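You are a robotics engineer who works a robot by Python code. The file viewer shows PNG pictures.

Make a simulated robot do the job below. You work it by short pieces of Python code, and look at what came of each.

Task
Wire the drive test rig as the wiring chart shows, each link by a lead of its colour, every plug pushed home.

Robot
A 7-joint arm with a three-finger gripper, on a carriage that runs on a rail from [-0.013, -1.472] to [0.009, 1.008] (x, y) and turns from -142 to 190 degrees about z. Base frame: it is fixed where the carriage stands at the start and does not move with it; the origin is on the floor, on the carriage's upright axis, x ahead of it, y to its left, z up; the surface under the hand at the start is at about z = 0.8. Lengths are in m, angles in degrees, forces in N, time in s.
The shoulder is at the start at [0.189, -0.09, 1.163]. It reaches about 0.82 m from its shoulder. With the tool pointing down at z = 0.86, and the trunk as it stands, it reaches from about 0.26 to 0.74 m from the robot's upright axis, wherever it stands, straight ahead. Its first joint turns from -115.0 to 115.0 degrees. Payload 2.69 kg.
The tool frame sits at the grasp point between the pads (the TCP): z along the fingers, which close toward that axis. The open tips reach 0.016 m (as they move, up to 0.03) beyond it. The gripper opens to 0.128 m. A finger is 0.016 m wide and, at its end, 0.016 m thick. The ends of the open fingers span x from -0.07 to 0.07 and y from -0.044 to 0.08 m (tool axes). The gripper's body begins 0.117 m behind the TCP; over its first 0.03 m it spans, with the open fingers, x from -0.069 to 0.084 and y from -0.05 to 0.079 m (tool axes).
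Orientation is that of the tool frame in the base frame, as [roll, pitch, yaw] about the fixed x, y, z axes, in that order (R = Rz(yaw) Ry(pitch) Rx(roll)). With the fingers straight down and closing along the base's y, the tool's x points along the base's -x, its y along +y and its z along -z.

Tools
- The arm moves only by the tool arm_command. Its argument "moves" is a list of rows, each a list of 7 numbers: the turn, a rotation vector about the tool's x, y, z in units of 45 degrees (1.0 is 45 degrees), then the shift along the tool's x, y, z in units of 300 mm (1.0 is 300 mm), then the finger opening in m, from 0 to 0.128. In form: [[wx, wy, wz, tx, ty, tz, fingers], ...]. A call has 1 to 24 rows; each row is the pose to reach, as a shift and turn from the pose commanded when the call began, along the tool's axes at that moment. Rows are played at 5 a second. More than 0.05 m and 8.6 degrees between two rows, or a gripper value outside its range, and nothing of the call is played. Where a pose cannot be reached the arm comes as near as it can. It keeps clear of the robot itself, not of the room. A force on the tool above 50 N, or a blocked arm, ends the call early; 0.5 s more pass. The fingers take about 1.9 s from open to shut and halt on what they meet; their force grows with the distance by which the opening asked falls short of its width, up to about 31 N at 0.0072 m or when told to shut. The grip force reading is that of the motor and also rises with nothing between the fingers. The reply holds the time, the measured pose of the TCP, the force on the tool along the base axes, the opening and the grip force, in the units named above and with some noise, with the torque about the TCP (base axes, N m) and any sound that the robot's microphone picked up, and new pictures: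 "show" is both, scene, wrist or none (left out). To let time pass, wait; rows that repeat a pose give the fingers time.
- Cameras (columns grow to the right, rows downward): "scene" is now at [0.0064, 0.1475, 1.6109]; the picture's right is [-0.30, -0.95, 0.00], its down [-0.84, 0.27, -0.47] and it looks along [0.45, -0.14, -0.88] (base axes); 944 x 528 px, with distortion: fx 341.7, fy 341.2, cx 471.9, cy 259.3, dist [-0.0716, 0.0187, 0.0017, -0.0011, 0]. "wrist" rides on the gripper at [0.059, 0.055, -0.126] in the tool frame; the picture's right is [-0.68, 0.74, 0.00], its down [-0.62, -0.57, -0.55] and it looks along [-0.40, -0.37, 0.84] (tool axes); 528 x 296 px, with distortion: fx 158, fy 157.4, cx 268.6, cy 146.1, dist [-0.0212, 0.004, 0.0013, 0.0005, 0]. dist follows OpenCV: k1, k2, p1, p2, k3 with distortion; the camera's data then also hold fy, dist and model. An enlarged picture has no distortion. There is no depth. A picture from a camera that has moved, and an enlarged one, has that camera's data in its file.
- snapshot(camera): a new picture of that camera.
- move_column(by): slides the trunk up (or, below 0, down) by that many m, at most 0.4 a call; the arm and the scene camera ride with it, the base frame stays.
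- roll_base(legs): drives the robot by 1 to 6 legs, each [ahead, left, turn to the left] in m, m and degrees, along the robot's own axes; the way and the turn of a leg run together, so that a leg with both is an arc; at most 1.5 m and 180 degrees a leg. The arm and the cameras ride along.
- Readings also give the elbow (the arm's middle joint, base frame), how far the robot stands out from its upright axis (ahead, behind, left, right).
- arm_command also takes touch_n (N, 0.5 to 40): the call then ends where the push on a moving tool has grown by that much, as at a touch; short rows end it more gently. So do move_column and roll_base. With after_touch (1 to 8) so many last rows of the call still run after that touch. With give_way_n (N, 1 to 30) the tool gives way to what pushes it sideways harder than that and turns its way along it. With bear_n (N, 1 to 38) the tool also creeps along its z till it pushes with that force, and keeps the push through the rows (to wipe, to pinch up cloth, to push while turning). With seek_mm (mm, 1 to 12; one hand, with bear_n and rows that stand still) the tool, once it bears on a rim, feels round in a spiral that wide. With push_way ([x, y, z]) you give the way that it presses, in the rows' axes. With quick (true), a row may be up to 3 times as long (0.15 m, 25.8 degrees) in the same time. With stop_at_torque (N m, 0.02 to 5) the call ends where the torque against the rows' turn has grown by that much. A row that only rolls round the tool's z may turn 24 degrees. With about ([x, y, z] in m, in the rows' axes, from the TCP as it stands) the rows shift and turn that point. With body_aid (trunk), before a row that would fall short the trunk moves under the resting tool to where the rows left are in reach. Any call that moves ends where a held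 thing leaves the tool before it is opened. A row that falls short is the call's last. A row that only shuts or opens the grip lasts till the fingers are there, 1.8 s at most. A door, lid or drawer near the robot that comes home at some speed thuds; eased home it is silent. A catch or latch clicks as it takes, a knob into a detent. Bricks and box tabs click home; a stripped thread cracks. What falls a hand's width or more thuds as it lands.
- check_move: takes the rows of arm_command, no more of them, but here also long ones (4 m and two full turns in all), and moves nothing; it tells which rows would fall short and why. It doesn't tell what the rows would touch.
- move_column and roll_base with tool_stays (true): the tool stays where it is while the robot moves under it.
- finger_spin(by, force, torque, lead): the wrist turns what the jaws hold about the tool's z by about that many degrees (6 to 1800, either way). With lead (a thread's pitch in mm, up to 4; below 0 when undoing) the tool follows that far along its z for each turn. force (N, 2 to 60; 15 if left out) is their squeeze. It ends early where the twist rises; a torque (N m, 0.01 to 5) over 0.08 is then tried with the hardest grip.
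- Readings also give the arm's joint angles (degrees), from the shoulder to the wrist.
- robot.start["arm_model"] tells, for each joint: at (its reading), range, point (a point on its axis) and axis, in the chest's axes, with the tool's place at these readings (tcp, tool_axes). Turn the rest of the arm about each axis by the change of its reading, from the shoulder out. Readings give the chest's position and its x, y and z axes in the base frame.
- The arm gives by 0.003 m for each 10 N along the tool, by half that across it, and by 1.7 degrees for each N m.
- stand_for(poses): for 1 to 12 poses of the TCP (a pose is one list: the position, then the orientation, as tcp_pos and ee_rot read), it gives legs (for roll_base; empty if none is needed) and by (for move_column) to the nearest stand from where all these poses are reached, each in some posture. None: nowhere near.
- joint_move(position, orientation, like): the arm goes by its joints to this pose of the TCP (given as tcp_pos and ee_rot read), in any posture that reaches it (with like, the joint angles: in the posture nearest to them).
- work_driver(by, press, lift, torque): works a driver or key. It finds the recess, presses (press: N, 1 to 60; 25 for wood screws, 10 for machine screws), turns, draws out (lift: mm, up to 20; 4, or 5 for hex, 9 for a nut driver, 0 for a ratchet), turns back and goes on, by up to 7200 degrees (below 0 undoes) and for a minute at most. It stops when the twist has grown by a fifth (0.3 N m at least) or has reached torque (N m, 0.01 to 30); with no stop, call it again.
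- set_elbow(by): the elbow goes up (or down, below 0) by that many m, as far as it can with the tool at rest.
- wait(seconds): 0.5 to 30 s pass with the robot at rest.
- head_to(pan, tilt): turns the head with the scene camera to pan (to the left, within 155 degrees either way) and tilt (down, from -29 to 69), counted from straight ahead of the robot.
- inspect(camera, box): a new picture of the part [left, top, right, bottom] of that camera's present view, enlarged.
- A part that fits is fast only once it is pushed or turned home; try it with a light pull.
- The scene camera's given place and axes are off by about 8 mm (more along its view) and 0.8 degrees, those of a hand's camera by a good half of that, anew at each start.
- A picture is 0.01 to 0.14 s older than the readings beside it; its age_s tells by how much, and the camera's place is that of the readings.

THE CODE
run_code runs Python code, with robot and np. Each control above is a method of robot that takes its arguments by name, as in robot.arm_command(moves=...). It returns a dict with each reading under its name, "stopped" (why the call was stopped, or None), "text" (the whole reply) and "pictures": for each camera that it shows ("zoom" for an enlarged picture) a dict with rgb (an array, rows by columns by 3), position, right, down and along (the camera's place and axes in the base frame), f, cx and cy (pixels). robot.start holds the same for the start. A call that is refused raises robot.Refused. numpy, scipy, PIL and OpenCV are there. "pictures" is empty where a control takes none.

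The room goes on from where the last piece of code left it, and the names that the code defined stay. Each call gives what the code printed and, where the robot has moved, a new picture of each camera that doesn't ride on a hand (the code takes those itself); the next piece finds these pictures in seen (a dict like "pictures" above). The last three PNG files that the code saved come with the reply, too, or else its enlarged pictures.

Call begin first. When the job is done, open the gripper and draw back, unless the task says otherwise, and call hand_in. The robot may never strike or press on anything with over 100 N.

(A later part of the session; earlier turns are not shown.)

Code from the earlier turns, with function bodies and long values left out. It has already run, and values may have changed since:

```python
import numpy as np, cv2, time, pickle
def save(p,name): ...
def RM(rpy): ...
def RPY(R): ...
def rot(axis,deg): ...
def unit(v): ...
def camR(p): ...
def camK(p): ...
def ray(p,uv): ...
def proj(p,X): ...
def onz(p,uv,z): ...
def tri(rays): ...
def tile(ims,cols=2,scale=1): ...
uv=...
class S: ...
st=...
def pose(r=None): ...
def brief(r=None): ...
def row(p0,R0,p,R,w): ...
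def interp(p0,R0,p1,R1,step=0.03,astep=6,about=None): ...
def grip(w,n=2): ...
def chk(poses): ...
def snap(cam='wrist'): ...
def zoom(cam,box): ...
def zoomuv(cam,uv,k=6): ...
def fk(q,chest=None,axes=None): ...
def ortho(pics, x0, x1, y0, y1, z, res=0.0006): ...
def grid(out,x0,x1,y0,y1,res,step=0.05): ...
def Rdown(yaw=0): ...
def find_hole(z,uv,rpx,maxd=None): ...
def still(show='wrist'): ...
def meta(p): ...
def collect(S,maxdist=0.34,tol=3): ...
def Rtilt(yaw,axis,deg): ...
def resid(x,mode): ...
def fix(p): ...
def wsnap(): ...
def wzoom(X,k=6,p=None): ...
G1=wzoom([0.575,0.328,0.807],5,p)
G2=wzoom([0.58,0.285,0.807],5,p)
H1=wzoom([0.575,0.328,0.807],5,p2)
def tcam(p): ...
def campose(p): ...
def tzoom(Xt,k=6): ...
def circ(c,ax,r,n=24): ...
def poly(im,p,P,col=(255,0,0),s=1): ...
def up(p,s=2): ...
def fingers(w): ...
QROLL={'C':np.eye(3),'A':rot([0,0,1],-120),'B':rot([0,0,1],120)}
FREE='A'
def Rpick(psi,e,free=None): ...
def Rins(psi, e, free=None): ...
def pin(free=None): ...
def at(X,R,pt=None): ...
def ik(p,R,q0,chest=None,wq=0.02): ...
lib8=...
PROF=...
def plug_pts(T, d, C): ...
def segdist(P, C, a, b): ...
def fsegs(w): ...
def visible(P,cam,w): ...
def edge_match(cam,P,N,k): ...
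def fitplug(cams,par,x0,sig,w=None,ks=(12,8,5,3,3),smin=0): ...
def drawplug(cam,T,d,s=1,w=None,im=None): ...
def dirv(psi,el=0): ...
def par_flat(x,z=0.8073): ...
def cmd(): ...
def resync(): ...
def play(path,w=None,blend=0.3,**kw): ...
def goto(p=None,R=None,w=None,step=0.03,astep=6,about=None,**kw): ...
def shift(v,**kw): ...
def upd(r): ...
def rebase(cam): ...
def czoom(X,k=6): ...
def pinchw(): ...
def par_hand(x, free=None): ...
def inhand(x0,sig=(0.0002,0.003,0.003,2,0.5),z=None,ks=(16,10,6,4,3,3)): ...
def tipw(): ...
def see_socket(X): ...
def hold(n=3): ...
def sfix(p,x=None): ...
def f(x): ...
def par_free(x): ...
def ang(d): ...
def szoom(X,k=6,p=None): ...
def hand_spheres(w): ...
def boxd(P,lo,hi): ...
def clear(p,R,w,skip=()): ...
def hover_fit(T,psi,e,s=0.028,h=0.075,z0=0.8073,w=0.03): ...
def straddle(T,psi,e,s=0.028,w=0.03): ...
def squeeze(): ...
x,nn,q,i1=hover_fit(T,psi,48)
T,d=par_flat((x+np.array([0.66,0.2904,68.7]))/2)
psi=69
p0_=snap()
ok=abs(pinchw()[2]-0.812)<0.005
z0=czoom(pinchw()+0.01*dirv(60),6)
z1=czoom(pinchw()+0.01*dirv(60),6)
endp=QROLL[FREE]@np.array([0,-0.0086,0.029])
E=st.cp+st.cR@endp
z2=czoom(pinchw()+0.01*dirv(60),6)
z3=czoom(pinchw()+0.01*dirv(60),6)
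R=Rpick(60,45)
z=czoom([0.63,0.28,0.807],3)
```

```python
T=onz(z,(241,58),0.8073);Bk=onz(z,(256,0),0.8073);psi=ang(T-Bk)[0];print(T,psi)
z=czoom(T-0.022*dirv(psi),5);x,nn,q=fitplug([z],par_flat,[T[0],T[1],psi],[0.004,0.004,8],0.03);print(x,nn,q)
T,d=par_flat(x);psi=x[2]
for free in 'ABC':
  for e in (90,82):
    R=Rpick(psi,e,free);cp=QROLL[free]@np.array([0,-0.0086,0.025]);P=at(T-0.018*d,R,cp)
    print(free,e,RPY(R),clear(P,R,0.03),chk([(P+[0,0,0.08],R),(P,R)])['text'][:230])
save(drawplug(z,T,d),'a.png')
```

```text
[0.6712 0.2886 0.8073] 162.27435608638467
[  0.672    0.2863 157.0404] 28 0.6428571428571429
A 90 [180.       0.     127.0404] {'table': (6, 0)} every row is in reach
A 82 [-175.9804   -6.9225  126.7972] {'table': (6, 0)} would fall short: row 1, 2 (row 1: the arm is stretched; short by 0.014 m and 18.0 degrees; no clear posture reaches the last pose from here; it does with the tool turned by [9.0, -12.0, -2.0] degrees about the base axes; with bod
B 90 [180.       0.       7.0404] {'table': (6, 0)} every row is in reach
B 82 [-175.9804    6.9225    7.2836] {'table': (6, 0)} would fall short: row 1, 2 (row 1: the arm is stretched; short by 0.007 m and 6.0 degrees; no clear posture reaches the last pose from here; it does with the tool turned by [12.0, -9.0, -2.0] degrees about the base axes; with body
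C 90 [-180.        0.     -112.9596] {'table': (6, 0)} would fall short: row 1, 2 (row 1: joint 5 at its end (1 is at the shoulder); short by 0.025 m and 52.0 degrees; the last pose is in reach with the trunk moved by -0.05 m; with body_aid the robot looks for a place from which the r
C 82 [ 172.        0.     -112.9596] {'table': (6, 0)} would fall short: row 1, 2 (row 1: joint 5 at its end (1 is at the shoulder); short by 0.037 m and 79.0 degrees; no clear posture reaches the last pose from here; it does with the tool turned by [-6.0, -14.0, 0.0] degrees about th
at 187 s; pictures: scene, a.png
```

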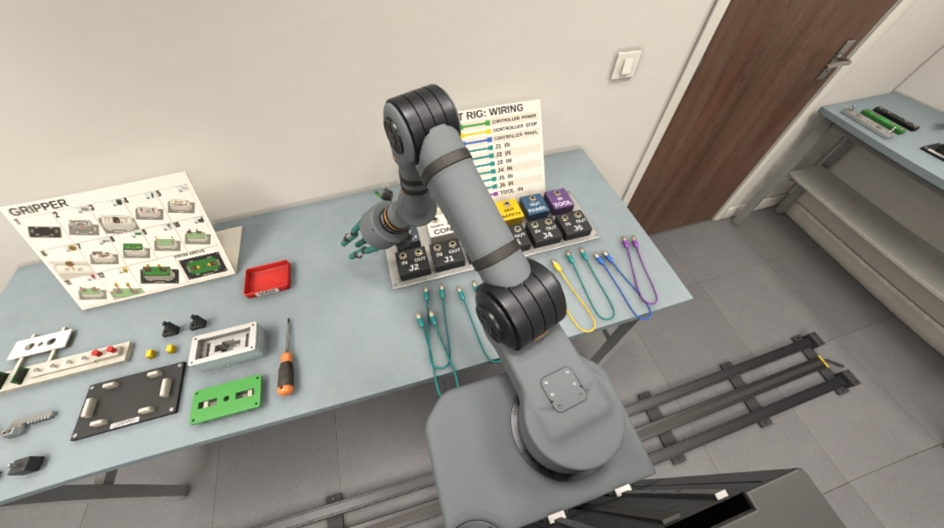

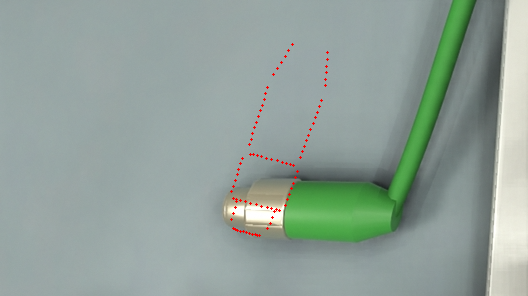

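```python
upd(robot.wait(seconds=3));za=czoom(T-0.022*d,5);upd(robot.wait(seconds=2));zb=czoom(T-0.022*d,5)
T=onz(zb,(226,210),0.8073);Bk=onz(zb,(398,213),0.8073);psi=ang(T-Bk)[0]
x,nn,q=fitplug([zb],par_flat,[T[0],T[1],psi],[0.004,0.004,8],0.03);print(x,nn,q)
T,d=par_flat(x);psi=x[2]
save(tile([za,drawplug(zb,T,d)],2),'a.png')
def cpt(free=None,z=0.027): return QROLL[free or FREE]@np.array([0,-0.0086,z])
for free in 'AC':
  for e in (45,50,55,60):
    R=Rpick(psi,e,free);P=at(T-0.031*d,R,cpt(free))
    print(free,e,clear(P,R,0.03),chk([(P+[0,0,0.08],R),(P,R)])['text'][:100])
```

```text
[ 0.6798  0.2909 78.8271] 84 0.8452380952380952
A 45 {'table': (4, 0), 'plate': (6, 0), 'front': (16, 0), 'back': (1, 0), 'SUP': (3, 0)} every row is in reach
A 50 {'table': (4, 0), 'plate': (9, 0), 'front': (19, 0), 'back': (7, 0), 'SUP': (8, 0)} every row is in reach
A 55 {'table': (5, 0), 'plate': (11, 0), 'back': (13, 0), 'SUP': (16, 0)} every row is in reach
A 60 {'table': (6, 0), 'plate': (12, 0), 'back': (18, 0)} every row is in reach
C 45 {'table': (4, 0), 'plate': (6, 0), 'front': (16, 0), 'back': (1, 0), 'SUP': (3, 0)} every row is in reach
C 50 {'table': (4, 0), 'plate': (9, 0), 'front': (19, 0), 'back': (7, 0), 'SUP': (8, 0)} every row is in reach
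C 55 {'table': (5, 0), 'plate': (11, 0), 'back': (13, 0), 'SUP': (16, 0)} every row is in reach
C 60 {'table': (6, 0), 'plate': (12, 0), 'back': (18, 0)} every row is in reach
at 192 s; pictures: scene, a.png
```

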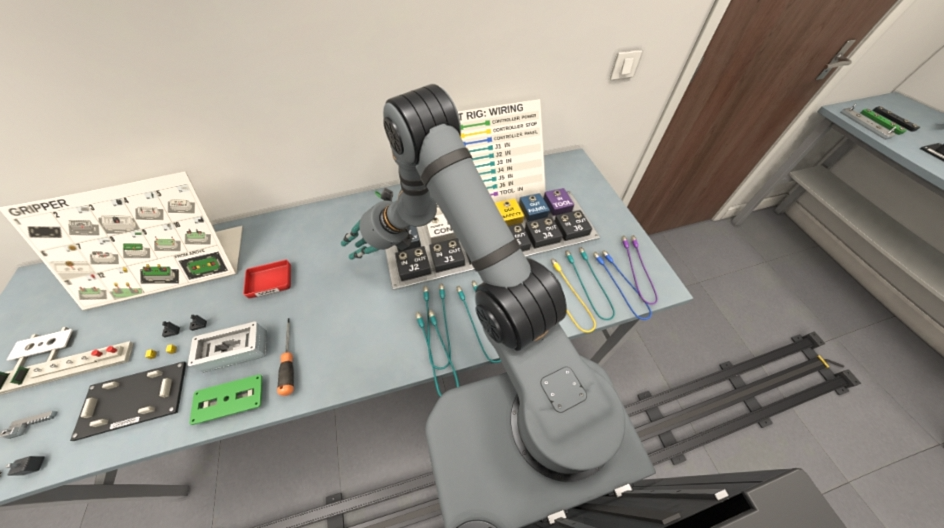

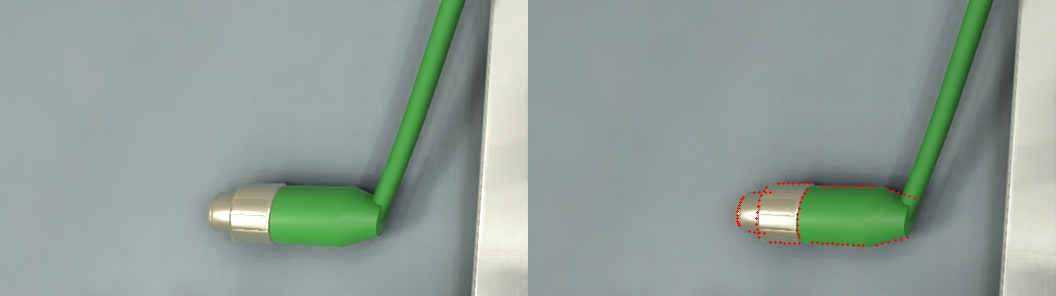

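```python
x,nn,q,i1=hover_fit(T,psi,57,s=0.026,h=0.06)
if q>0.7 and nn>25: T,d=par_flat(x);psi=x[2]
straddle(T,psi,57,s=0.026);z0=czoom(T-0.015*d,6)
save(tile([i1,drawplug(z0,T,d,w=0.03),snap()],2),'a.png');brief()
```

```text
fit [ 0.6783  0.2895 79.4796] 26 0.9230769230769231
STOPPED: stopped in row 18: the force on the tool changed by as much as was ask
pinch rel [-0.0007 -0.0004  0.0044] [0.0, 0.1, 0.4]
t 200.0 p [0.672, 0.2591, 0.8349] rpy [-162.3, -27.7, 44.7] F [0.0, 0.1, 0.4] T [-0.02, -0.01, 0.01] w 0.0301 0.1 q [-5.3, -7.8, 68.3, 78.0, 49.3, 40.4, 82.4]
at 200 s; pictures: scene, a.png
```

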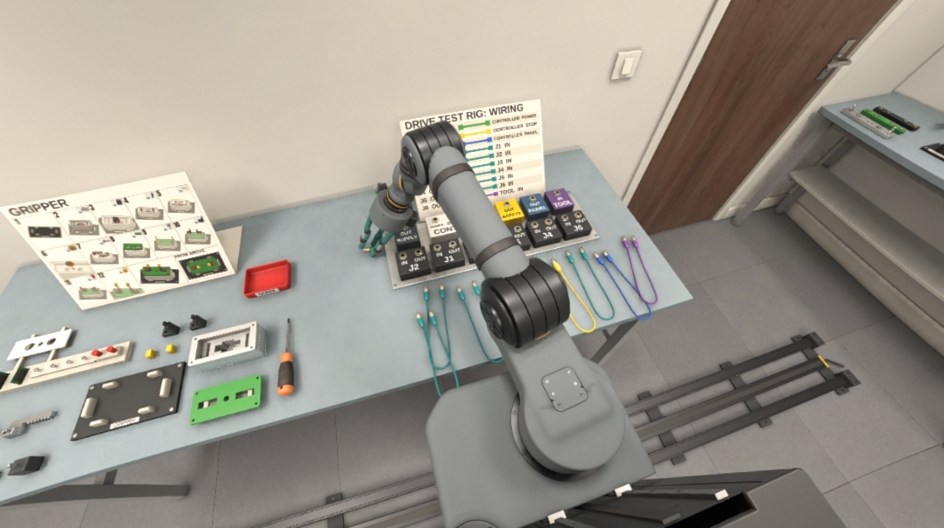

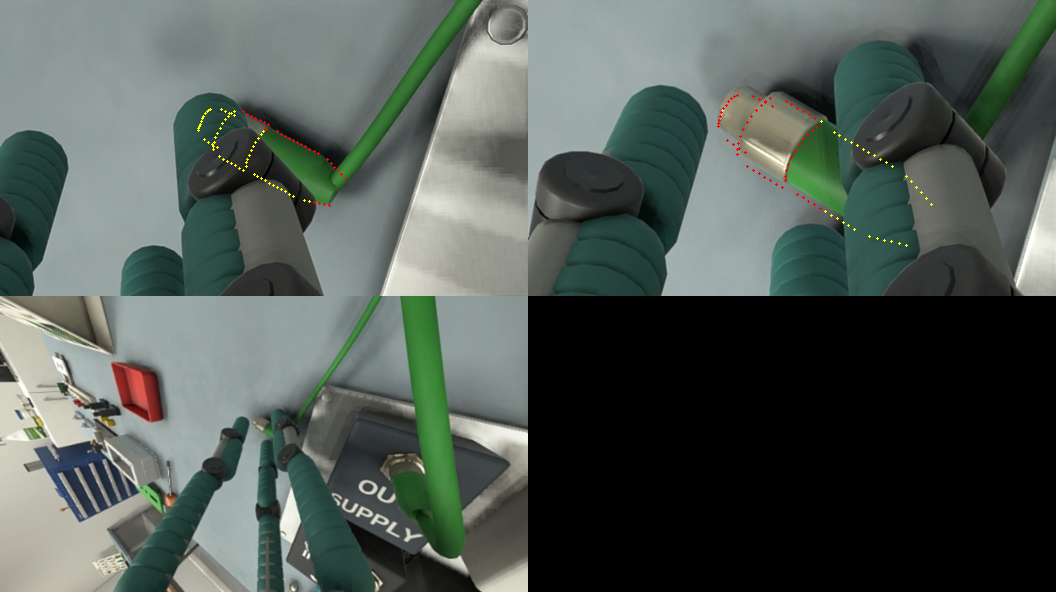

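```python
grip(0,3);brief();z0=czoom(T-0.015*d,6)
shift([0,0,0.008],step=0.004)
R=Rpick(25,30);cl=clear(at([0.60,0.32,0.809],R,cpt()),R,0.02);print(cl)
assert all(v[0]>=8 for k,v in cl.items() if k!='table')
R=Rpick(25,57);way=[(at([0.60,0.32,0.817],R,cpt()),R),(at([0.60,0.32,0.809],Rpick(25,30),cpt()),Rpick(25,30))];c=chk(way);print(c['text']);assert 'every row' in c['text']
goto(*way[0],about=cpt(),step=0.012,astep=4);brief()
shift([0,0,-0.014],step=0.001,touch_n=2,blend=0);E=st.cp+st.cR@cpt();print(E)
z1=czoom(E+0.01*dirv(25),6)
ims=[z0,z1]
for e in (52,47):
    R=Rpick(25,e);goto(at(E+[0,0,0.001*(57-e)/10],R,cpt()),R,about=cpt(),astep=1.5,blend=0);hold();brief();ims.append(czoom(E+0.01*dirv(25),6))
save(tile(ims,2),'a.png')
```

```text
t 201.1 p [0.672, 0.2591, 0.8348] rpy [-162.3, -27.7, 44.7] F [0.15, -0.15, -0.09] T [0.01, -0.02, 0.03] w 0.0178 30.4 q [-5.2, -7.8, 68.3, 78.0, 49.4, 40.4, 82.4]
{'table': (5, 0)}
every row is in reach
t 205.4 p [0.5934, 0.3172, 0.8437] rpy [-161.6, -27.9, -9.3] F [-0.3, 0.1, -0.5] T [-0.02, 0.0, 0.03] w 0.0178 30.5 q [-60.4, 40.3, 56.5, 112.9, 165.0, 26.0, 26.7]
STOPPED: stopped in row 13: the force on the tool changed by as much as was ask
[0.5991 0.3196 0.8079]
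t 210.1 p [0.5912, 0.3176, 0.835] rpy [-159.1, -32.3, -10.9] F [-0.25, 0.32, 0.99] T [0.01, 0.0, 0.0] w 0.0178 30.9 q [-85.8, 71.8, 65.8, 98.7, 155.8, 26.6, 30.3]
t 211.8 p [0.5887, 0.316, 0.8355] rpy [-154.9, -36.4, -13.4] F [0.19, 0.8, 2.61] T [-0.01, -0.02, 0.02] w 0.0178 30.4 q [-89.7, 77.1, 68.2, 100.1, 154.0, 37.0, 25.3]
at 212 s; pictures: scene, a.png
```

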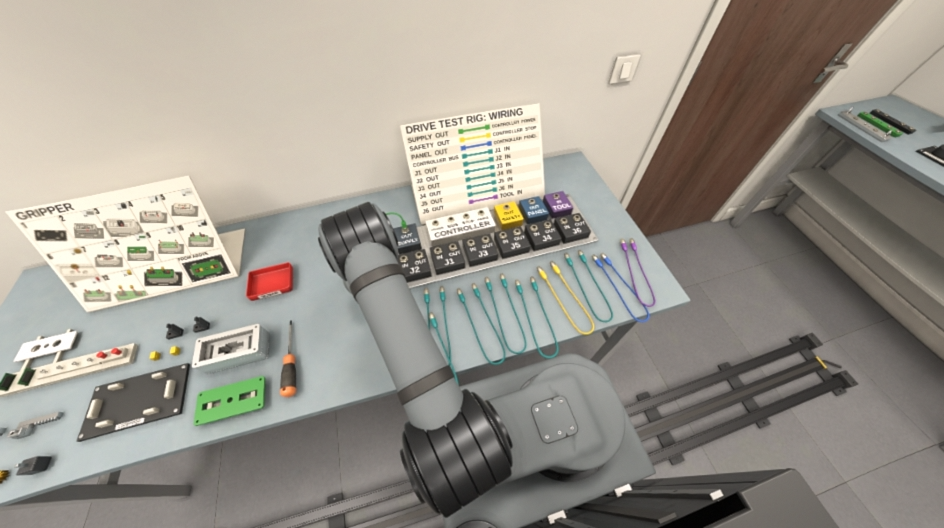

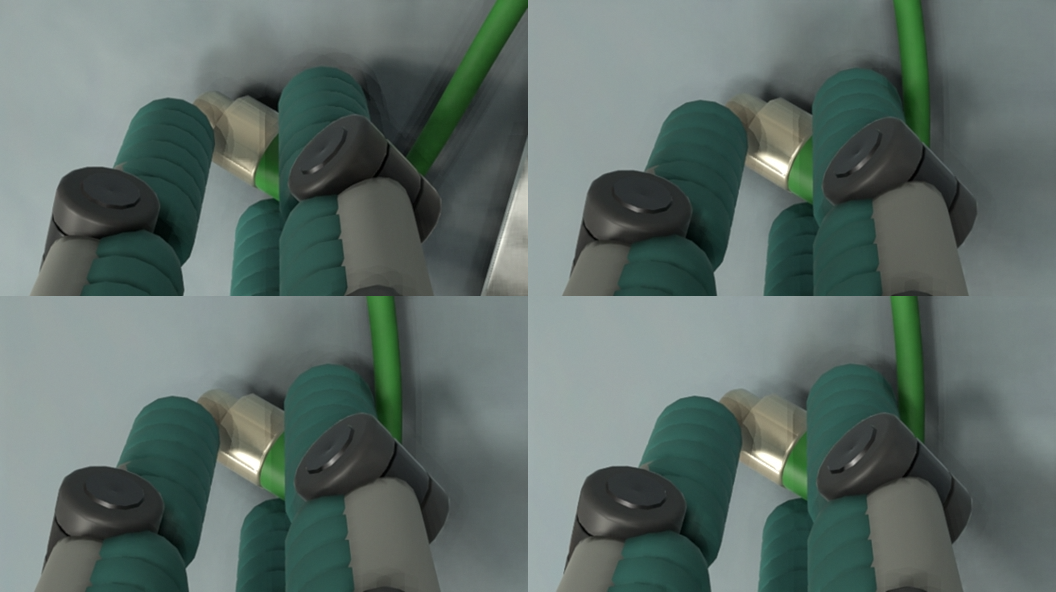

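```python
grip(0.0165,3);hold();brief();ims=[czoom(E+0.01*dirv(25),6)]
for e in (43,39,35,31):
    R=Rpick(25,e);goto(at(E+[0,0,0.0008],R,cpt()),R,about=cpt(),astep=1.5,blend=0);r=hold();brief();ims.append(czoom(E+0.01*dirv(25),6))
    if r['mean force'][2]>12: break
save(tile(ims,2),'a.png')
```

```text
t 213.6 p [0.5888, 0.3164, 0.8345] rpy [-154.8, -36.3, -13.4] F [-0.34, 0.01, -0.14] T [0.01, 0.01, 0.0] w 0.0187 7.2 q [-89.6, 77.0, 68.4, 99.9, 154.0, 36.9, 25.4]
t 215.2 p [0.587, 0.3149, 0.8321] rpy [-152.0, -39.2, -15.1] F [-0.06, -0.05, 0.26] T [-0.03, 0.02, 0.04] w 0.0187 7.4 q [-92.2, 80.4, 70.3, 100.5, 152.5, 44.0, 22.1]
t 216.7 p [0.5849, 0.314, 0.8321] rpy [-148.5, -42.4, -17.5] F [-0.09, 0.28, 0.88] T [0.01, 0.04, 0.01] w 0.0184 7.0 q [-94.9, 83.7, 73.0, 100.3, 150.7, 51.8, 18.5]
t 218.3 p [0.5832, 0.3137, 0.8312] rpy [-144.4, -45.1, -20.2] F [1.04, 1.19, 1.82] T [0.02, -0.06, 0.0] w 0.0184 6.4 q [-96.1, 85.7, 76.3, 100.0, 148.2, 60.1, 15.2]
t 220.0 p [0.5814, 0.313, 0.8305] rpy [-140.2, -48.0, -23.4] F [0.02, -0.25, 0.44] T [-0.05, -0.01, 0.02] w 0.0184 6.8 q [-94.6, 84.5, 80.9, 99.9, 145.6, 70.4, 10.2]
at 220 s; pictures: scene, a.png
```

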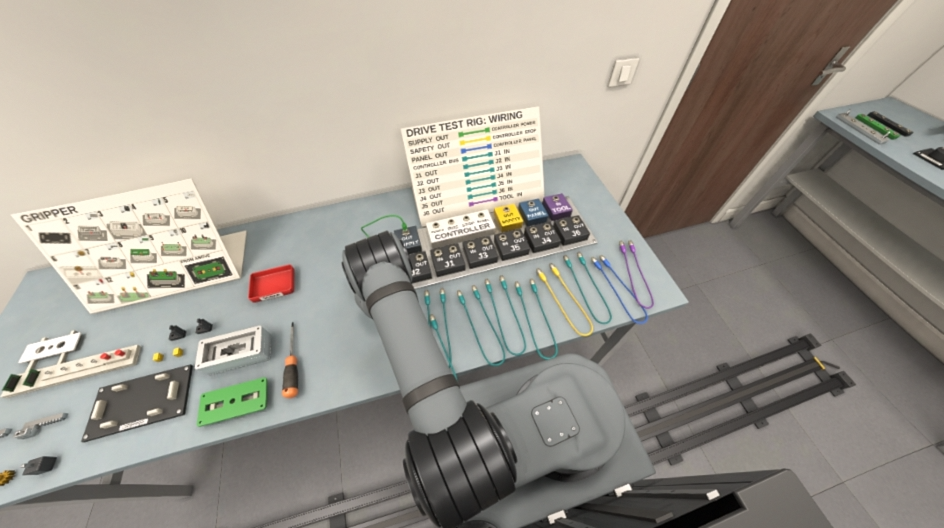

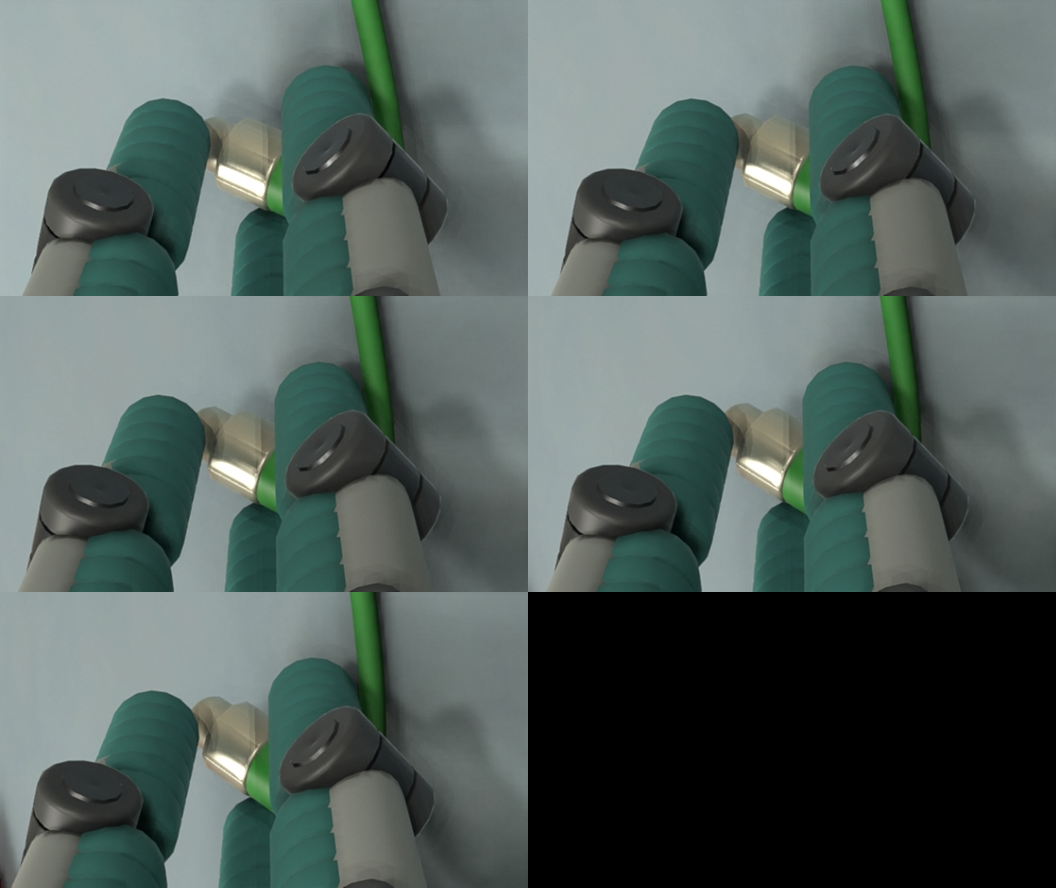

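```python
x,nn,q,i0=inhand([0,-0.004,0.027,45,0],sig=(0.0003,0.003,0.003,8,3));print(x,nn,q)
shift([0,0,-0.008],step=0.0005,touch_n=4,blend=0);brief();print(st.cp+st.cR@cpt())
x,nn,q,i1=inhand([0,-0.004,0.027,38,0],sig=(0.0003,0.003,0.003,8,3));print(x,nn,q)
save(tile([i0,i1],1,0.7),'a.png')
```

```text
[ 0.0001 -0.0013  0.0241 44.7569 -6.4034] 31 0.6129032258064516
STOPPED: stopped in row 8: the force on the tool changed by as much as was aske
t 222.1 p [0.5817, 0.3129, 0.8299] rpy [-140.2, -48.0, -23.4] F [-0.8, -0.3, 1.0] T [0.0, -0.02, 0.02] w 0.0184 6.4 q [-94.4, 84.3, 81.0, 99.8, 145.6, 70.5, 10.2]
[0.5987 0.3208 0.8086]
[ 0.0001 -0.0008  0.0242 42.3934 -7.7616] 29 0.6896551724137931
at 222 s; pictures: scene, a.png
```

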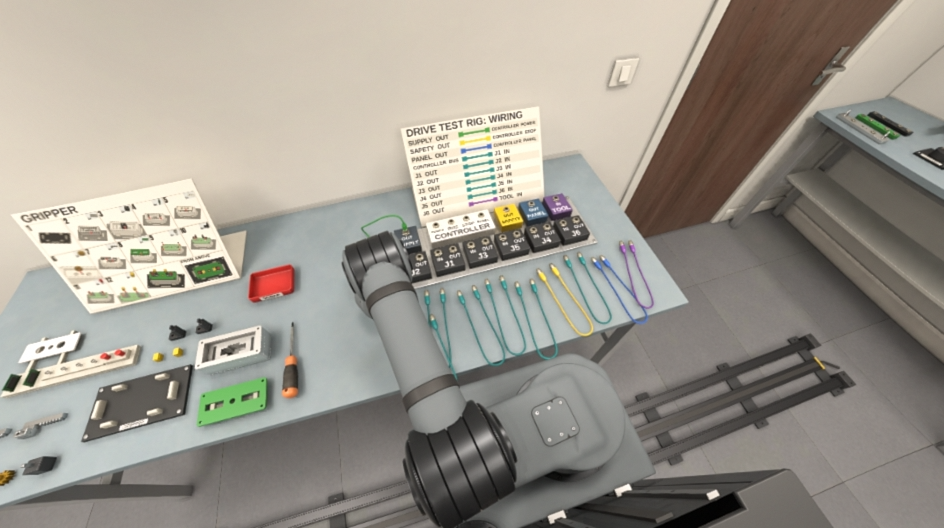

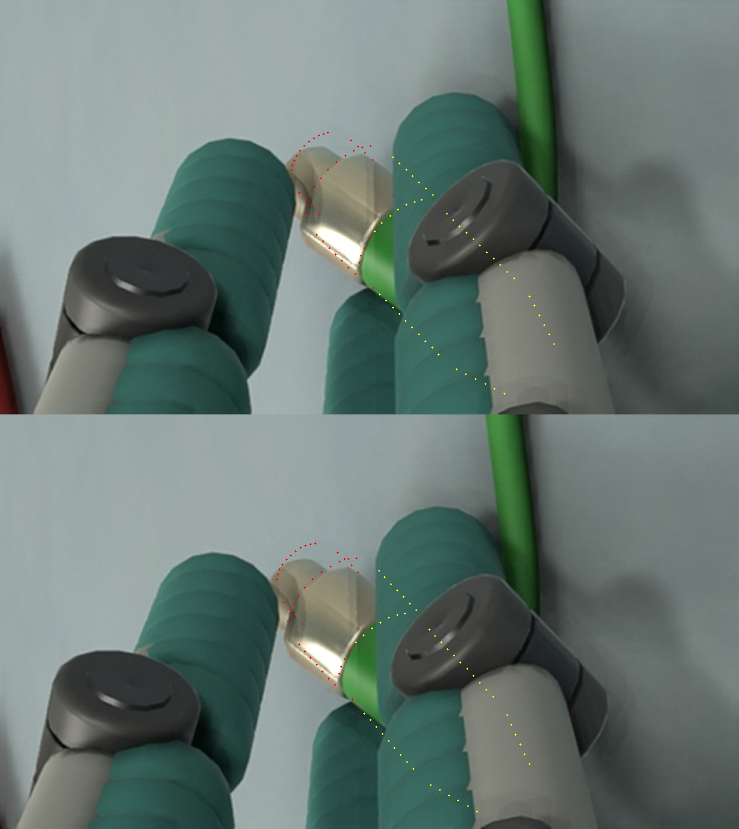

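```python
grip(0,3);brief()
st.tip=par_hand(x)[0];st.e=42
shift([0,0,0.05],step=0.012)
R1=Rpick(60,65);R2=Rins(150,10);R3=Rins(200,st.e)
way=[(at([0.61,0.28,0.90],R1,st.tip),R1),(at([0.63,0.24,0.91],R2,st.tip),R2),(at([0.65,0.20,0.92],R3,st.tip),R3)]
c=chk(way);print(c['text'])
if 'every row' in c['text']:
    for P,R in way[:2]:
        r=goto(P,R,about=st.tip,step=0.015,astep=5);brief()
save(tile([szoom(tipw()+[0,0,0.02],6)],1),'a.png')
```

```text
t 223.1 p [0.5846, 0.3122, 0.8301] rpy [-140.2, -48.2, -23.3] F [-0.09, -0.14, 0.75] T [-0.01, 0.0, -0.02] w 0.0178 29.7 q [-94.3, 84.2, 81.1, 99.7, 145.6, 70.4, 10.1]
every row is in reach
t 227.1 p [0.5953, 0.2607, 0.9332] rpy [-166.8, -21.5, 27.6] F [-0.3, -0.8, 0.0] T [0.0, -0.04, 0.02] w 0.0178 28.9 q [-30.2, 16.9, 42.9, 112.5, 63.9, 22.3, 91.7]
t 231.6 p [0.6298, 0.2395, 0.9507] rpy [175.0, 8.7, 119.7] F [-0.7, -0.1, -0.7] T [-0.03, 0.02, 0.02] w 0.0178 28.9 q [-25.9, -1.1, 48.7, 84.4, -25.5, 49.1, 82.8]
at 232 s; pictures: scene, a.png
```

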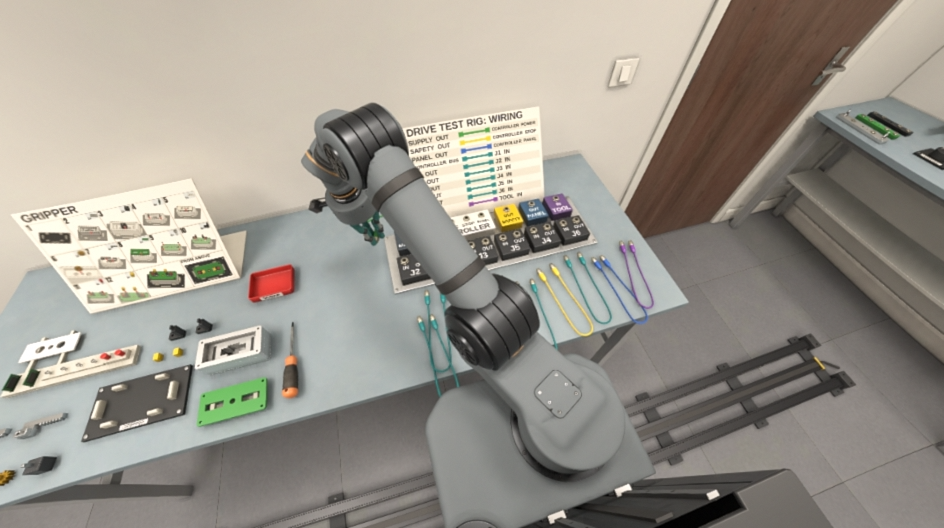

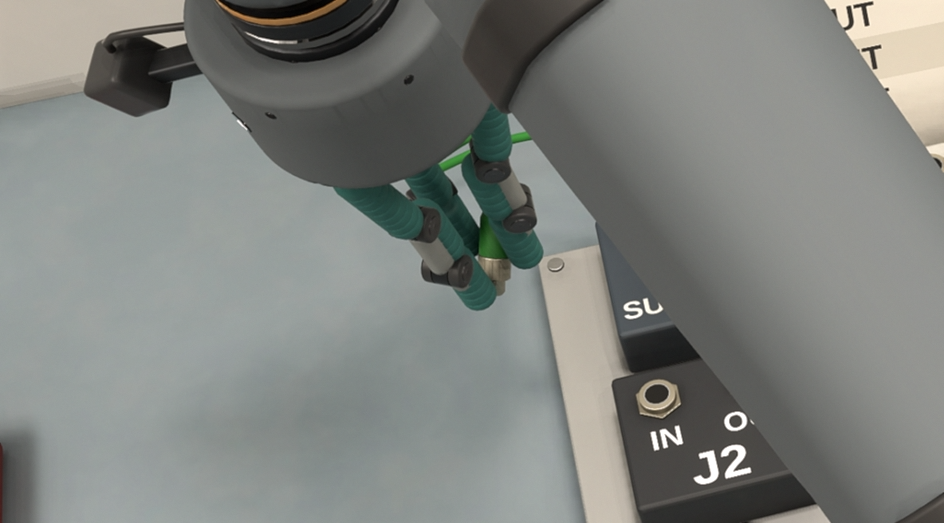

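```python
R=Rins(105,25);goto(at([0.60,0.22,0.90],R,st.tip),R,about=st.tip,step=0.015,astep=5);hold(4);brief()
ZS=szoom(tipw()+[0,0,0.015],6);ZW=czoom(tipw()+[0,0,0.012],6)
def mkprof(v):
    nl,nr,ul,ur,br,be,ce,cr=v
    return [(0.0,nr-0.002),(0.002,nr-0.0001),(nl,nr),(nl,ur),(ul,ur),(ul,br),(be,br),(ce,cr)]
src=lib8.replace("for s,r,sg in ((0.019,0.0068,1),(0.008,0.0073,1),(0.0007,0.0042,1 if back else -1)):","for s,r,sg in ((PROF[5][0],PROF[5][1],1),(PROF[3][0],PROF[3][1],1 if back else 1),(0.0006,PROF[1][1]-0.0009,1 if back else -1)):").replace("max(3,int((s1-s0)/0.0015))","(4 if s1<0.012 else 8 if s1<0.025 else 11 if s1<0.041 else 6)")
exec(src);lib8=src
v0=np.array([0.008,0.0052,0.019,0.0073,0.0068,0.0365,0.0455,0.004])
for c,x0 in ((G1,[0.584,0.3368,12]),(G2,[0.592,0.2941,11.7]),(H1,[0.584,0.3368,12]),(zb,[0.6798,0.2909,78.8])):
    def par(x):
        global PROF
        PROF=mkprof(x[3:]);return par_flat(x[:3])
    x,nn,q=fitplug([c],par,np.r_[x0,v0],[0.003,0.003,5]+[0.0005]*8,0.1 if c is not zb else 0.03);print(np.round(x[3:]*1000,2),nn,q)
PROF=mkprof(v0)
uv=proj(ZS,tipw());u,v=int(uv[0]),int(uv[1])
save(tile([cv2.resize(np.asarray(ZS['rgb'])[v-110:v+38,u-132:u+132],None,fx=4,fy=4,interpolation=cv2.INTER_CUBIC),up(ZW)],1),'a.png')
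```

```text
t 234.8 p [0.5949, 0.2294, 0.9392] rpy [166.6, 21.3, 72.4] F [0.18, 0.35, -0.29] T [0.03, 0.03, 0.01] w 0.0178 29.2 q [-37.5, 4.0, 56.2, 77.0, -47.0, 68.3, 137.1]
Traceback (most recent call last):
  File "code49", line 13, in <module>
    x,nn,q=fitplug([c],par,np.r_[x0,v0],[0.003,0.003,5]+[0.0005]*8,0.1 if c is not zb else 0.03);print(np.round(x[3:]*1000,2),nn,q)
           ~~~~~~~^^^^^^^^^^^^^^^^^^^^^^^^^^^^^^^^^^^^^^^^^^^^^^^^^^^^^^^^^^^^^^^^^^^^^^^^^^^^^^
ValueError: operands could not be broadcast together with shapes (99,2) (91,2)
at 235 s; pictures: scene, 498_zoom.png, 499_zoom.png
```

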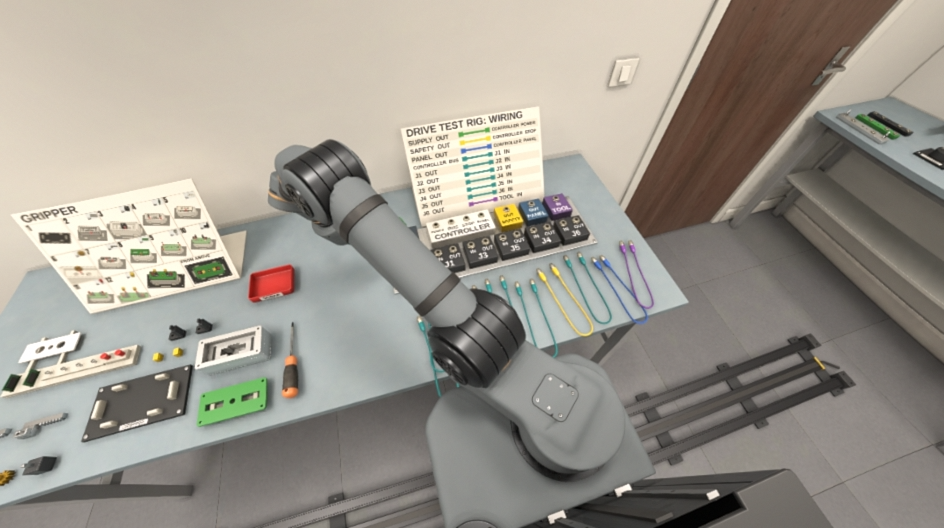

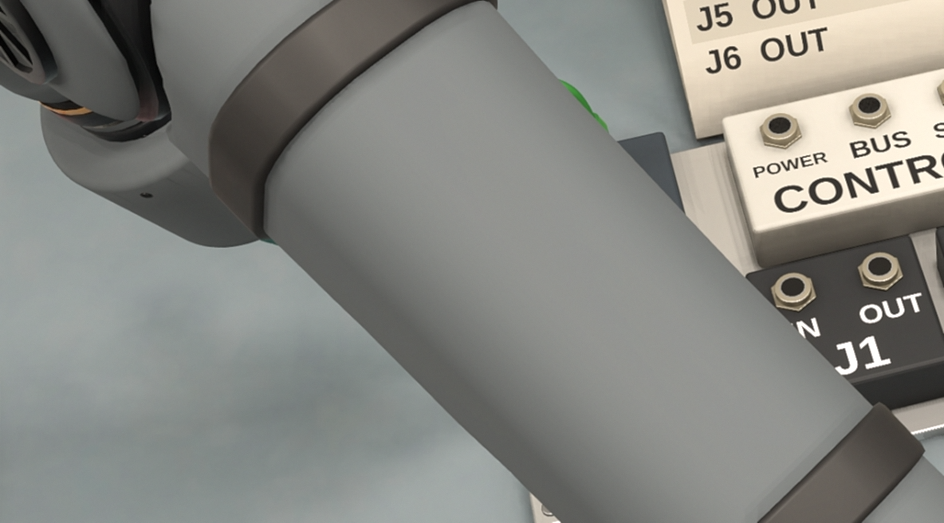

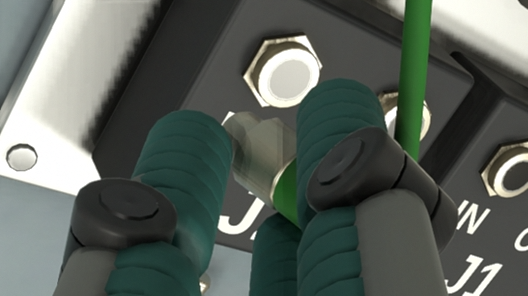

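```python
lib8=lib8.replace("for (s0,r0),(s1,r1) in zip(PROF[1:-1],PROF[2:]):\n        if s1-s0<1e-6: continue","for (s0,r0),(s1,r1),cnt in zip(PROF[1:-1],PROF[2:],(4,0,8,0,11,6)):\n        if cnt==0: continue").replace("(4 if s1<0.012 else 8 if s1<0.025 else 11 if s1<0.041 else 6)","cnt")
exec(lib8)
for c,x0 in ((G1,[0.584,0.3368,12]),(G2,[0.592,0.2941,11.7]),(H1,[0.584,0.3368,12]),(zb,[0.6798,0.2909,78.8])):
    def par(x):
        global PROF
        PROF=mkprof(x[3:]);return par_flat(x[:3])
    x,nn,q=fitplug([c],par,np.r_[x0,v0],[0.003,0.003,5]+[0.0005]*8,0.1 if c is not zb else 0.03);print(np.round(x[3:]*1000,2),nn,q)
PROF=mkprof(v0)
R2=Rins(170,15);R3=Rins(255,35)
way=[(at([0.61,0.20,0.91],R2,st.tip),R2),(at([0.62,0.18,0.91],R3,st.tip),R3)]
c=chk(way);print(c['text']);assert 'every row' in c['text']
for P,R in way: r=goto(P,R,about=st.tip,step=0.015,astep=5);brief()
hold(4)
ZS=szoom(tipw()+[0,0,0.015],6);ZW=czoom(tipw()+[0,0,0.012],6)
def crop(c,X,hw=132,hh=74):
    uv=proj(c,X);u=int(np.clip(uv[0],hw,c['rgb'].shape[1]-hw));v=int(np.clip(uv[1],hh,c['rgb'].shape[0]-hh))
    q={k:val for k,val in c.items() if k!='lab'};q['rgb']=np.asarray(c['rgb'])[v-hh:v+hh,u-hw:u+hw];q['cx']=c['cx']-(u-hw);q['cy']=c['cy']-(v-hh);return q
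ZC=crop(ZS,tipw()+[0,0,0.015])
save(tile([up(ZC,4),up(ZW)],1),'a.png')
```

```text
[ 8.66  5.18 19.25  7.4   6.85 36.51 45.52  3.43] 88 0.9772727272727273
[ 8.55  5.2  19.27  7.24  6.85 36.49 45.49  3.42] 91 0.978021978021978
[ 8.54  5.34 19.44  7.31  6.91 36.5  45.5   3.74] 89 0.9325842696629213
[ 8.53  3.76 20.04  5.82  6.86 36.58 45.55  3.08] 90 0.8111111111111111
every row is in reach
t 238.1 p [0.607, 0.1975, 0.9512] rpy [172.3, 12.7, 139.3] F [0.8, -1.0, -1.4] T [-0.03, -0.04, 0.03] w 0.0178 29.6 q [-21.6, -3.3, 38.8, 108.6, -29.1, 25.1, 78.5]
t 242.2 p [0.6199, 0.1627, 0.9462] rpy [160.9, 30.0, -140.2] F [0.4, -0.2, 0.7] T [-0.01, -0.01, 0.01] w 0.0178 29.5 q [63.5, -82.0, 62.2, 68.0, 36.8, 46.0, -74.6]
at 243 s; pictures: scene, a.png
```

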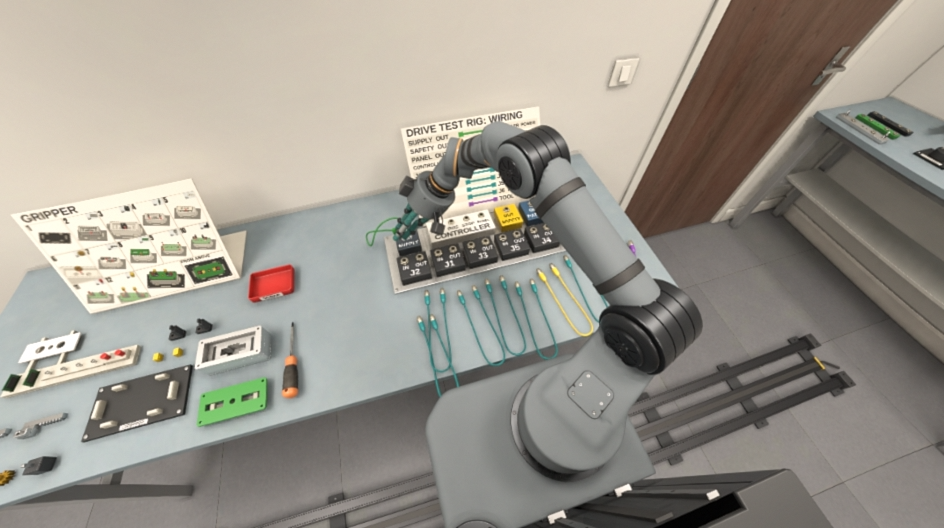

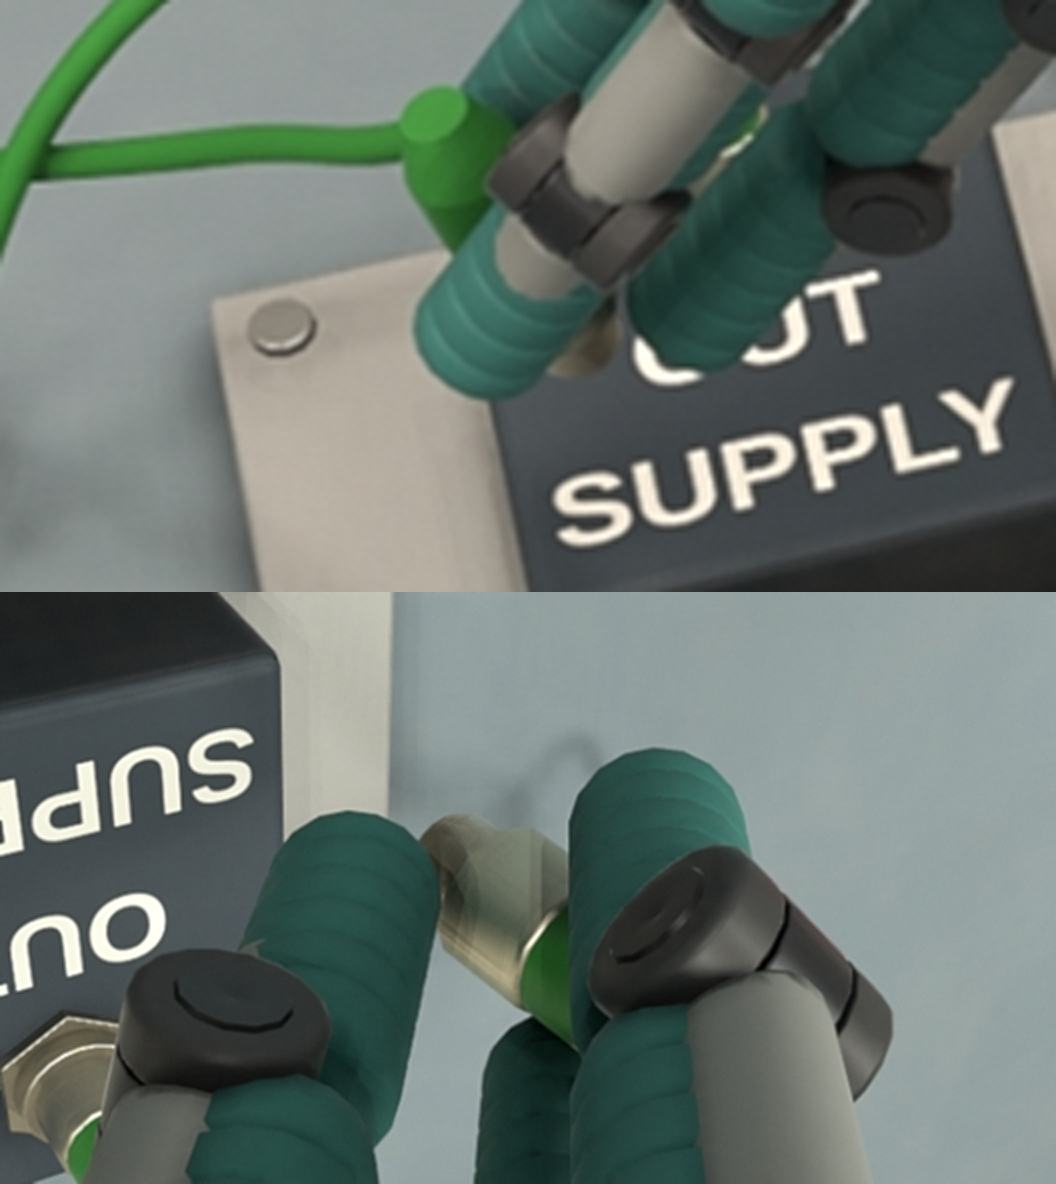

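```python
v0=np.array([0.0086,0.0052,0.0193,0.0073,0.00685,0.0365,0.0455,0.0035]);PROF=mkprof(v0)
def to_canon(X): return ((np.array(X)-st.cp)@st.cR)@QROLL[FREE]
def on_pinchplane(c,uv):
    o,dv=ray(c,uv);nrm=st.cR@QROLL[FREE][:,0];return o+dv*((st.cp-o)@nrm)/(dv@nrm)
a=to_canon(on_pinchplane(ZC,(436/4,115/4)));b=to_canon(on_pinchplane(ZC,(583/4,350/4)));print(a,b,np.linalg.norm(a-b),np.degrees(np.arctan2((b-a)[1],(b-a)[2])))
for e0 in (42,48):
    x,nn,q,im=inhand([0,-0.001,0.0245,e0,0],sig=(0.0002,0.002,0.002,5,0.3),z={k:v for k,v in ZW.items() if k!='lab'},ks=(8,5,3,3));print(x,nn,q,par_hand(x)[0]@QROLL[FREE])
Tt,dt_=par_hand(x)
i2=drawplug(ZC,st.cp+st.cR@Tt,st.cR@dt_,4)
for f in fingers(0.0178): poly(i2,ZC,circ(f+[0,0,0.029],[0,0,1],0.008)@st.cR.T+st.cp,(0,0,255),4)
save(tile([i2,im],1),'a.png')
```

```text
[ 0.     -0.0224  0.0073] [0.     0.0091 0.0372] 0.043428982875200035 46.44849671349779
[-0.     -0.0012  0.0251 47.7109 -0.0191] 33 0.9393939393939394 [-0.      0.0092  0.0398]
[-0.     -0.0013  0.0252 48.0558 -0.043 ] 33 0.9696969696969697 [-0.      0.0093  0.0398]
at 243 s; pictures: a.png
```

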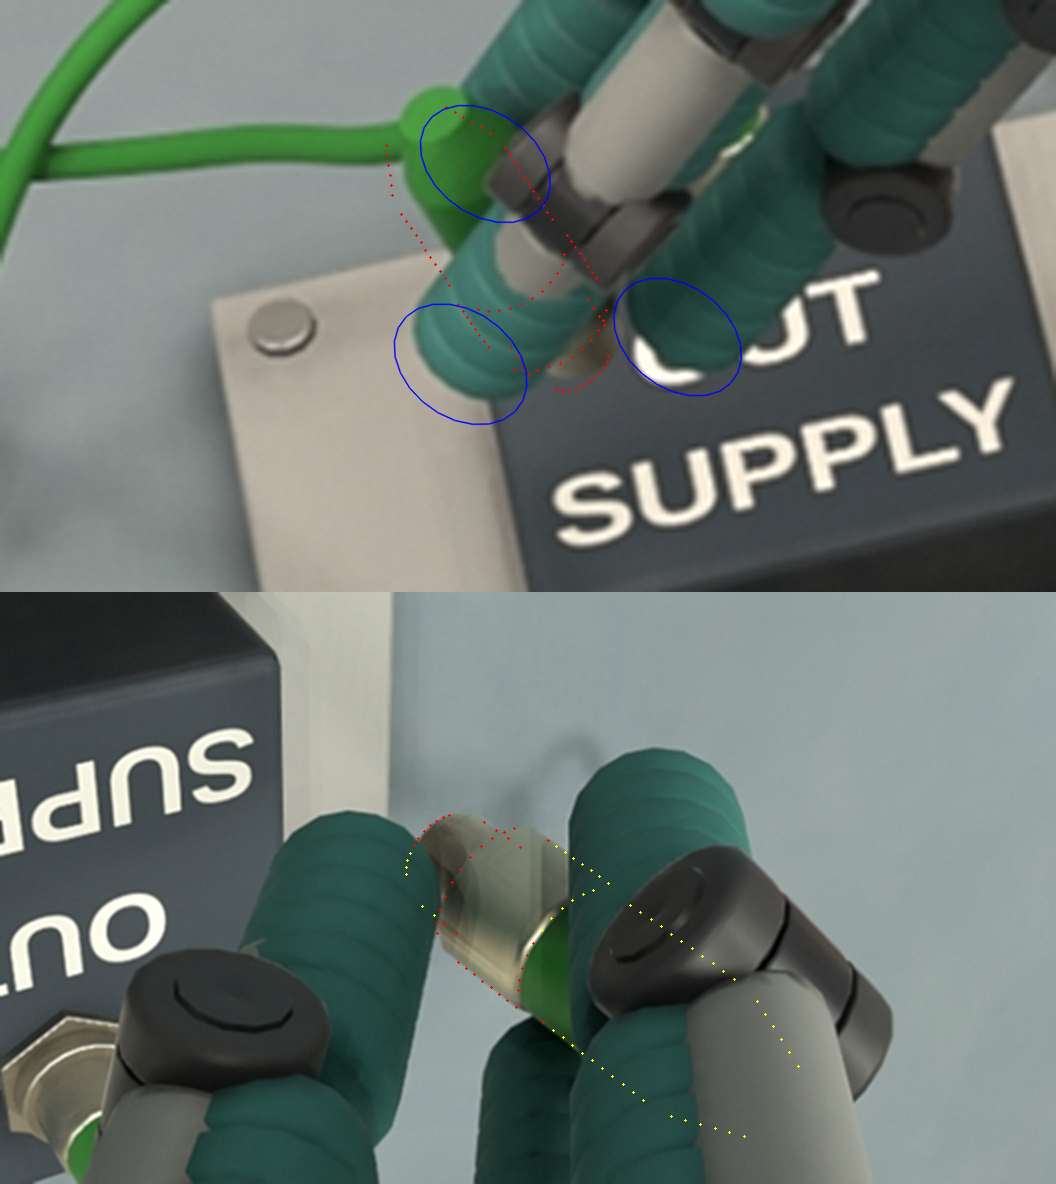

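```python
def ih(x0,sig=(0.0002,0.002,0.002,5,0.3),ks=(12,8,5,3,3)):
    best=None;z=tzoom(par_hand(x0)[0]-0.014*par_hand(x0)[1],6)
    for de in (0,-7,7,-14):
        xx=np.array(x0,float);xx[3]+=de
        o=inhand(xx,sig=sig,z=dict(z),ks=ks)
        if best is None or o[1]*o[2]>best[1]*best[2]+0.5: best=o
    x=best[0];T,d=par_hand(x);Q=QROLL[FREE];Tc=T@Q;dc=d@Q
    s=(Tc[1]+0.0086)/dc[1];margin=Tc@dc-np.array([0,0.0252,0.029])@dc
    print('inhand',x,best[1],round(best[2],2),'tip',Tc,'contact s %.4f z %.4f margin %.4f'%(s,Tc[2]-s*dc[2],margin))
    return x,best[3]
xh=x.copy()
R=Rins(270,0);way=[(np.array([0.565,0.232,0.93]),R),(np.array([0.565,0.228,0.879]),R)]
c=chk(way);print(c['text']);assert 'every row' in c['text']
goto(*way[0],step=0.015,astep=5);goto(way[1][0]+[0,0,0.008],step=0.01);goto(way[1][0],step=0.004,touch_n=3);brief()
shift([0,-0.016,0],step=0.001,touch_n=1.8,blend=0);brief();y0=st.cp[1];ims=[]
for i in range(3):
    shift([0,-0.003,0],step=0.001,blend=0);r=hold();print(st.cp,r['mean force'],r['gripper_width'])
    xh,im=ih(xh);ims.append(im)
    if np.linalg.norm(r['mean force'])>12 or xh[3]<26: break
save(tile(ims,2,0.5),'a.png')
```

```text
every row is in reach
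t 247.4 p [0.5642, 0.2282, 0.8791] rpy [-179.9, -0.2, -119.9] F [-0.4, 0.0, -0.6] T [0.0, -0.01, 0.01] w 0.0178 29.2 q [27.8, -67.7, 66.0, 65.4, -15.3, 56.8, -35.4]
t 250.9 p [0.5647, 0.2119, 0.8797] rpy [-179.9, -0.2, -119.9] F [0.2, -0.3, -0.2] T [0.01, -0.01, 0.03] w 0.0178 29.6 q [30.1, -68.8, 65.3, 67.3, -14.8, 55.4, -36.2]
[0.5648 0.2091 0.879 ] [0.63, 2.98, 2.32] 0.0178
inhand [-0.     -0.0025  0.0261 46.472  -0.1084] 36 0.67 tip [-0.0001  0.0086  0.0418] contact s 0.0238 z 0.0255 margin -0.0032
goto off by 0.005 0.5
[0.5648 0.2061 0.879 ] [0.57, 5.75, 2.79] 0.0178
inhand [-0.      0.0003  0.023  24.6339 -0.053 ] 30 0.8 tip [-0.      0.0012  0.0428] contact s 0.0236 z 0.0214 margin 0.0026
at 254 s; pictures: scene, a.png
```

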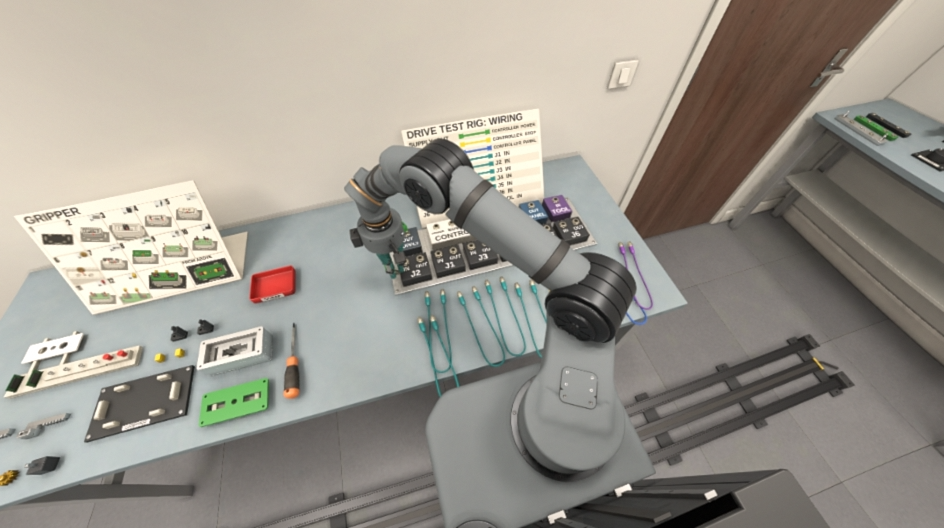

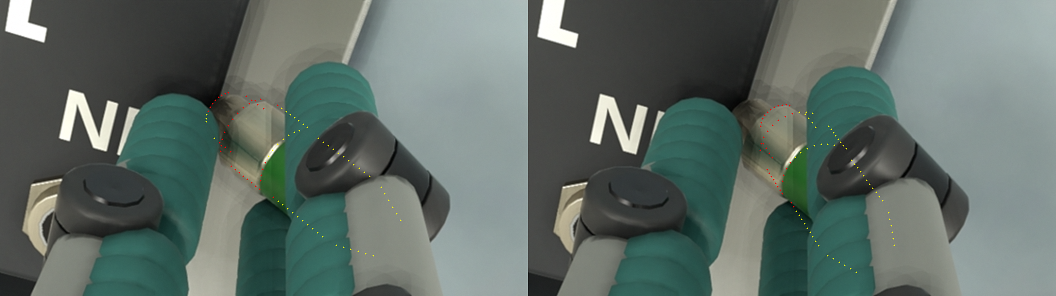

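```python
ims=[]
for i in range(5):
    play([(st.cp+[0,-0.001*k,0],st.cR) for k in (1,2,3)],blend=0);r=hold();print(st.cp,pose()[0],r['mean force'],r['gripper_width'])
    ims.append(tzoom(QROLL[FREE]@np.array([0,0,0.032]),6))
    if np.linalg.norm(r['mean force'])>13: break
save(tile(ims,2),'a.png')
```

```text
[0.5648 0.2031 0.879 ] [0.565  0.2077 0.882 ] [-0.12, 8.35, 3.98] 0.0178
[0.5648 0.2001 0.879 ] [0.564  0.2074 0.8824] [0.1, 9.28, 5.73] 0.0178
[0.5648 0.1971 0.879 ] [0.5641 0.2032 0.8851] [-0.85, 8.28, 10.32] 0.0178
at 259 s; pictures: scene, a.png
```

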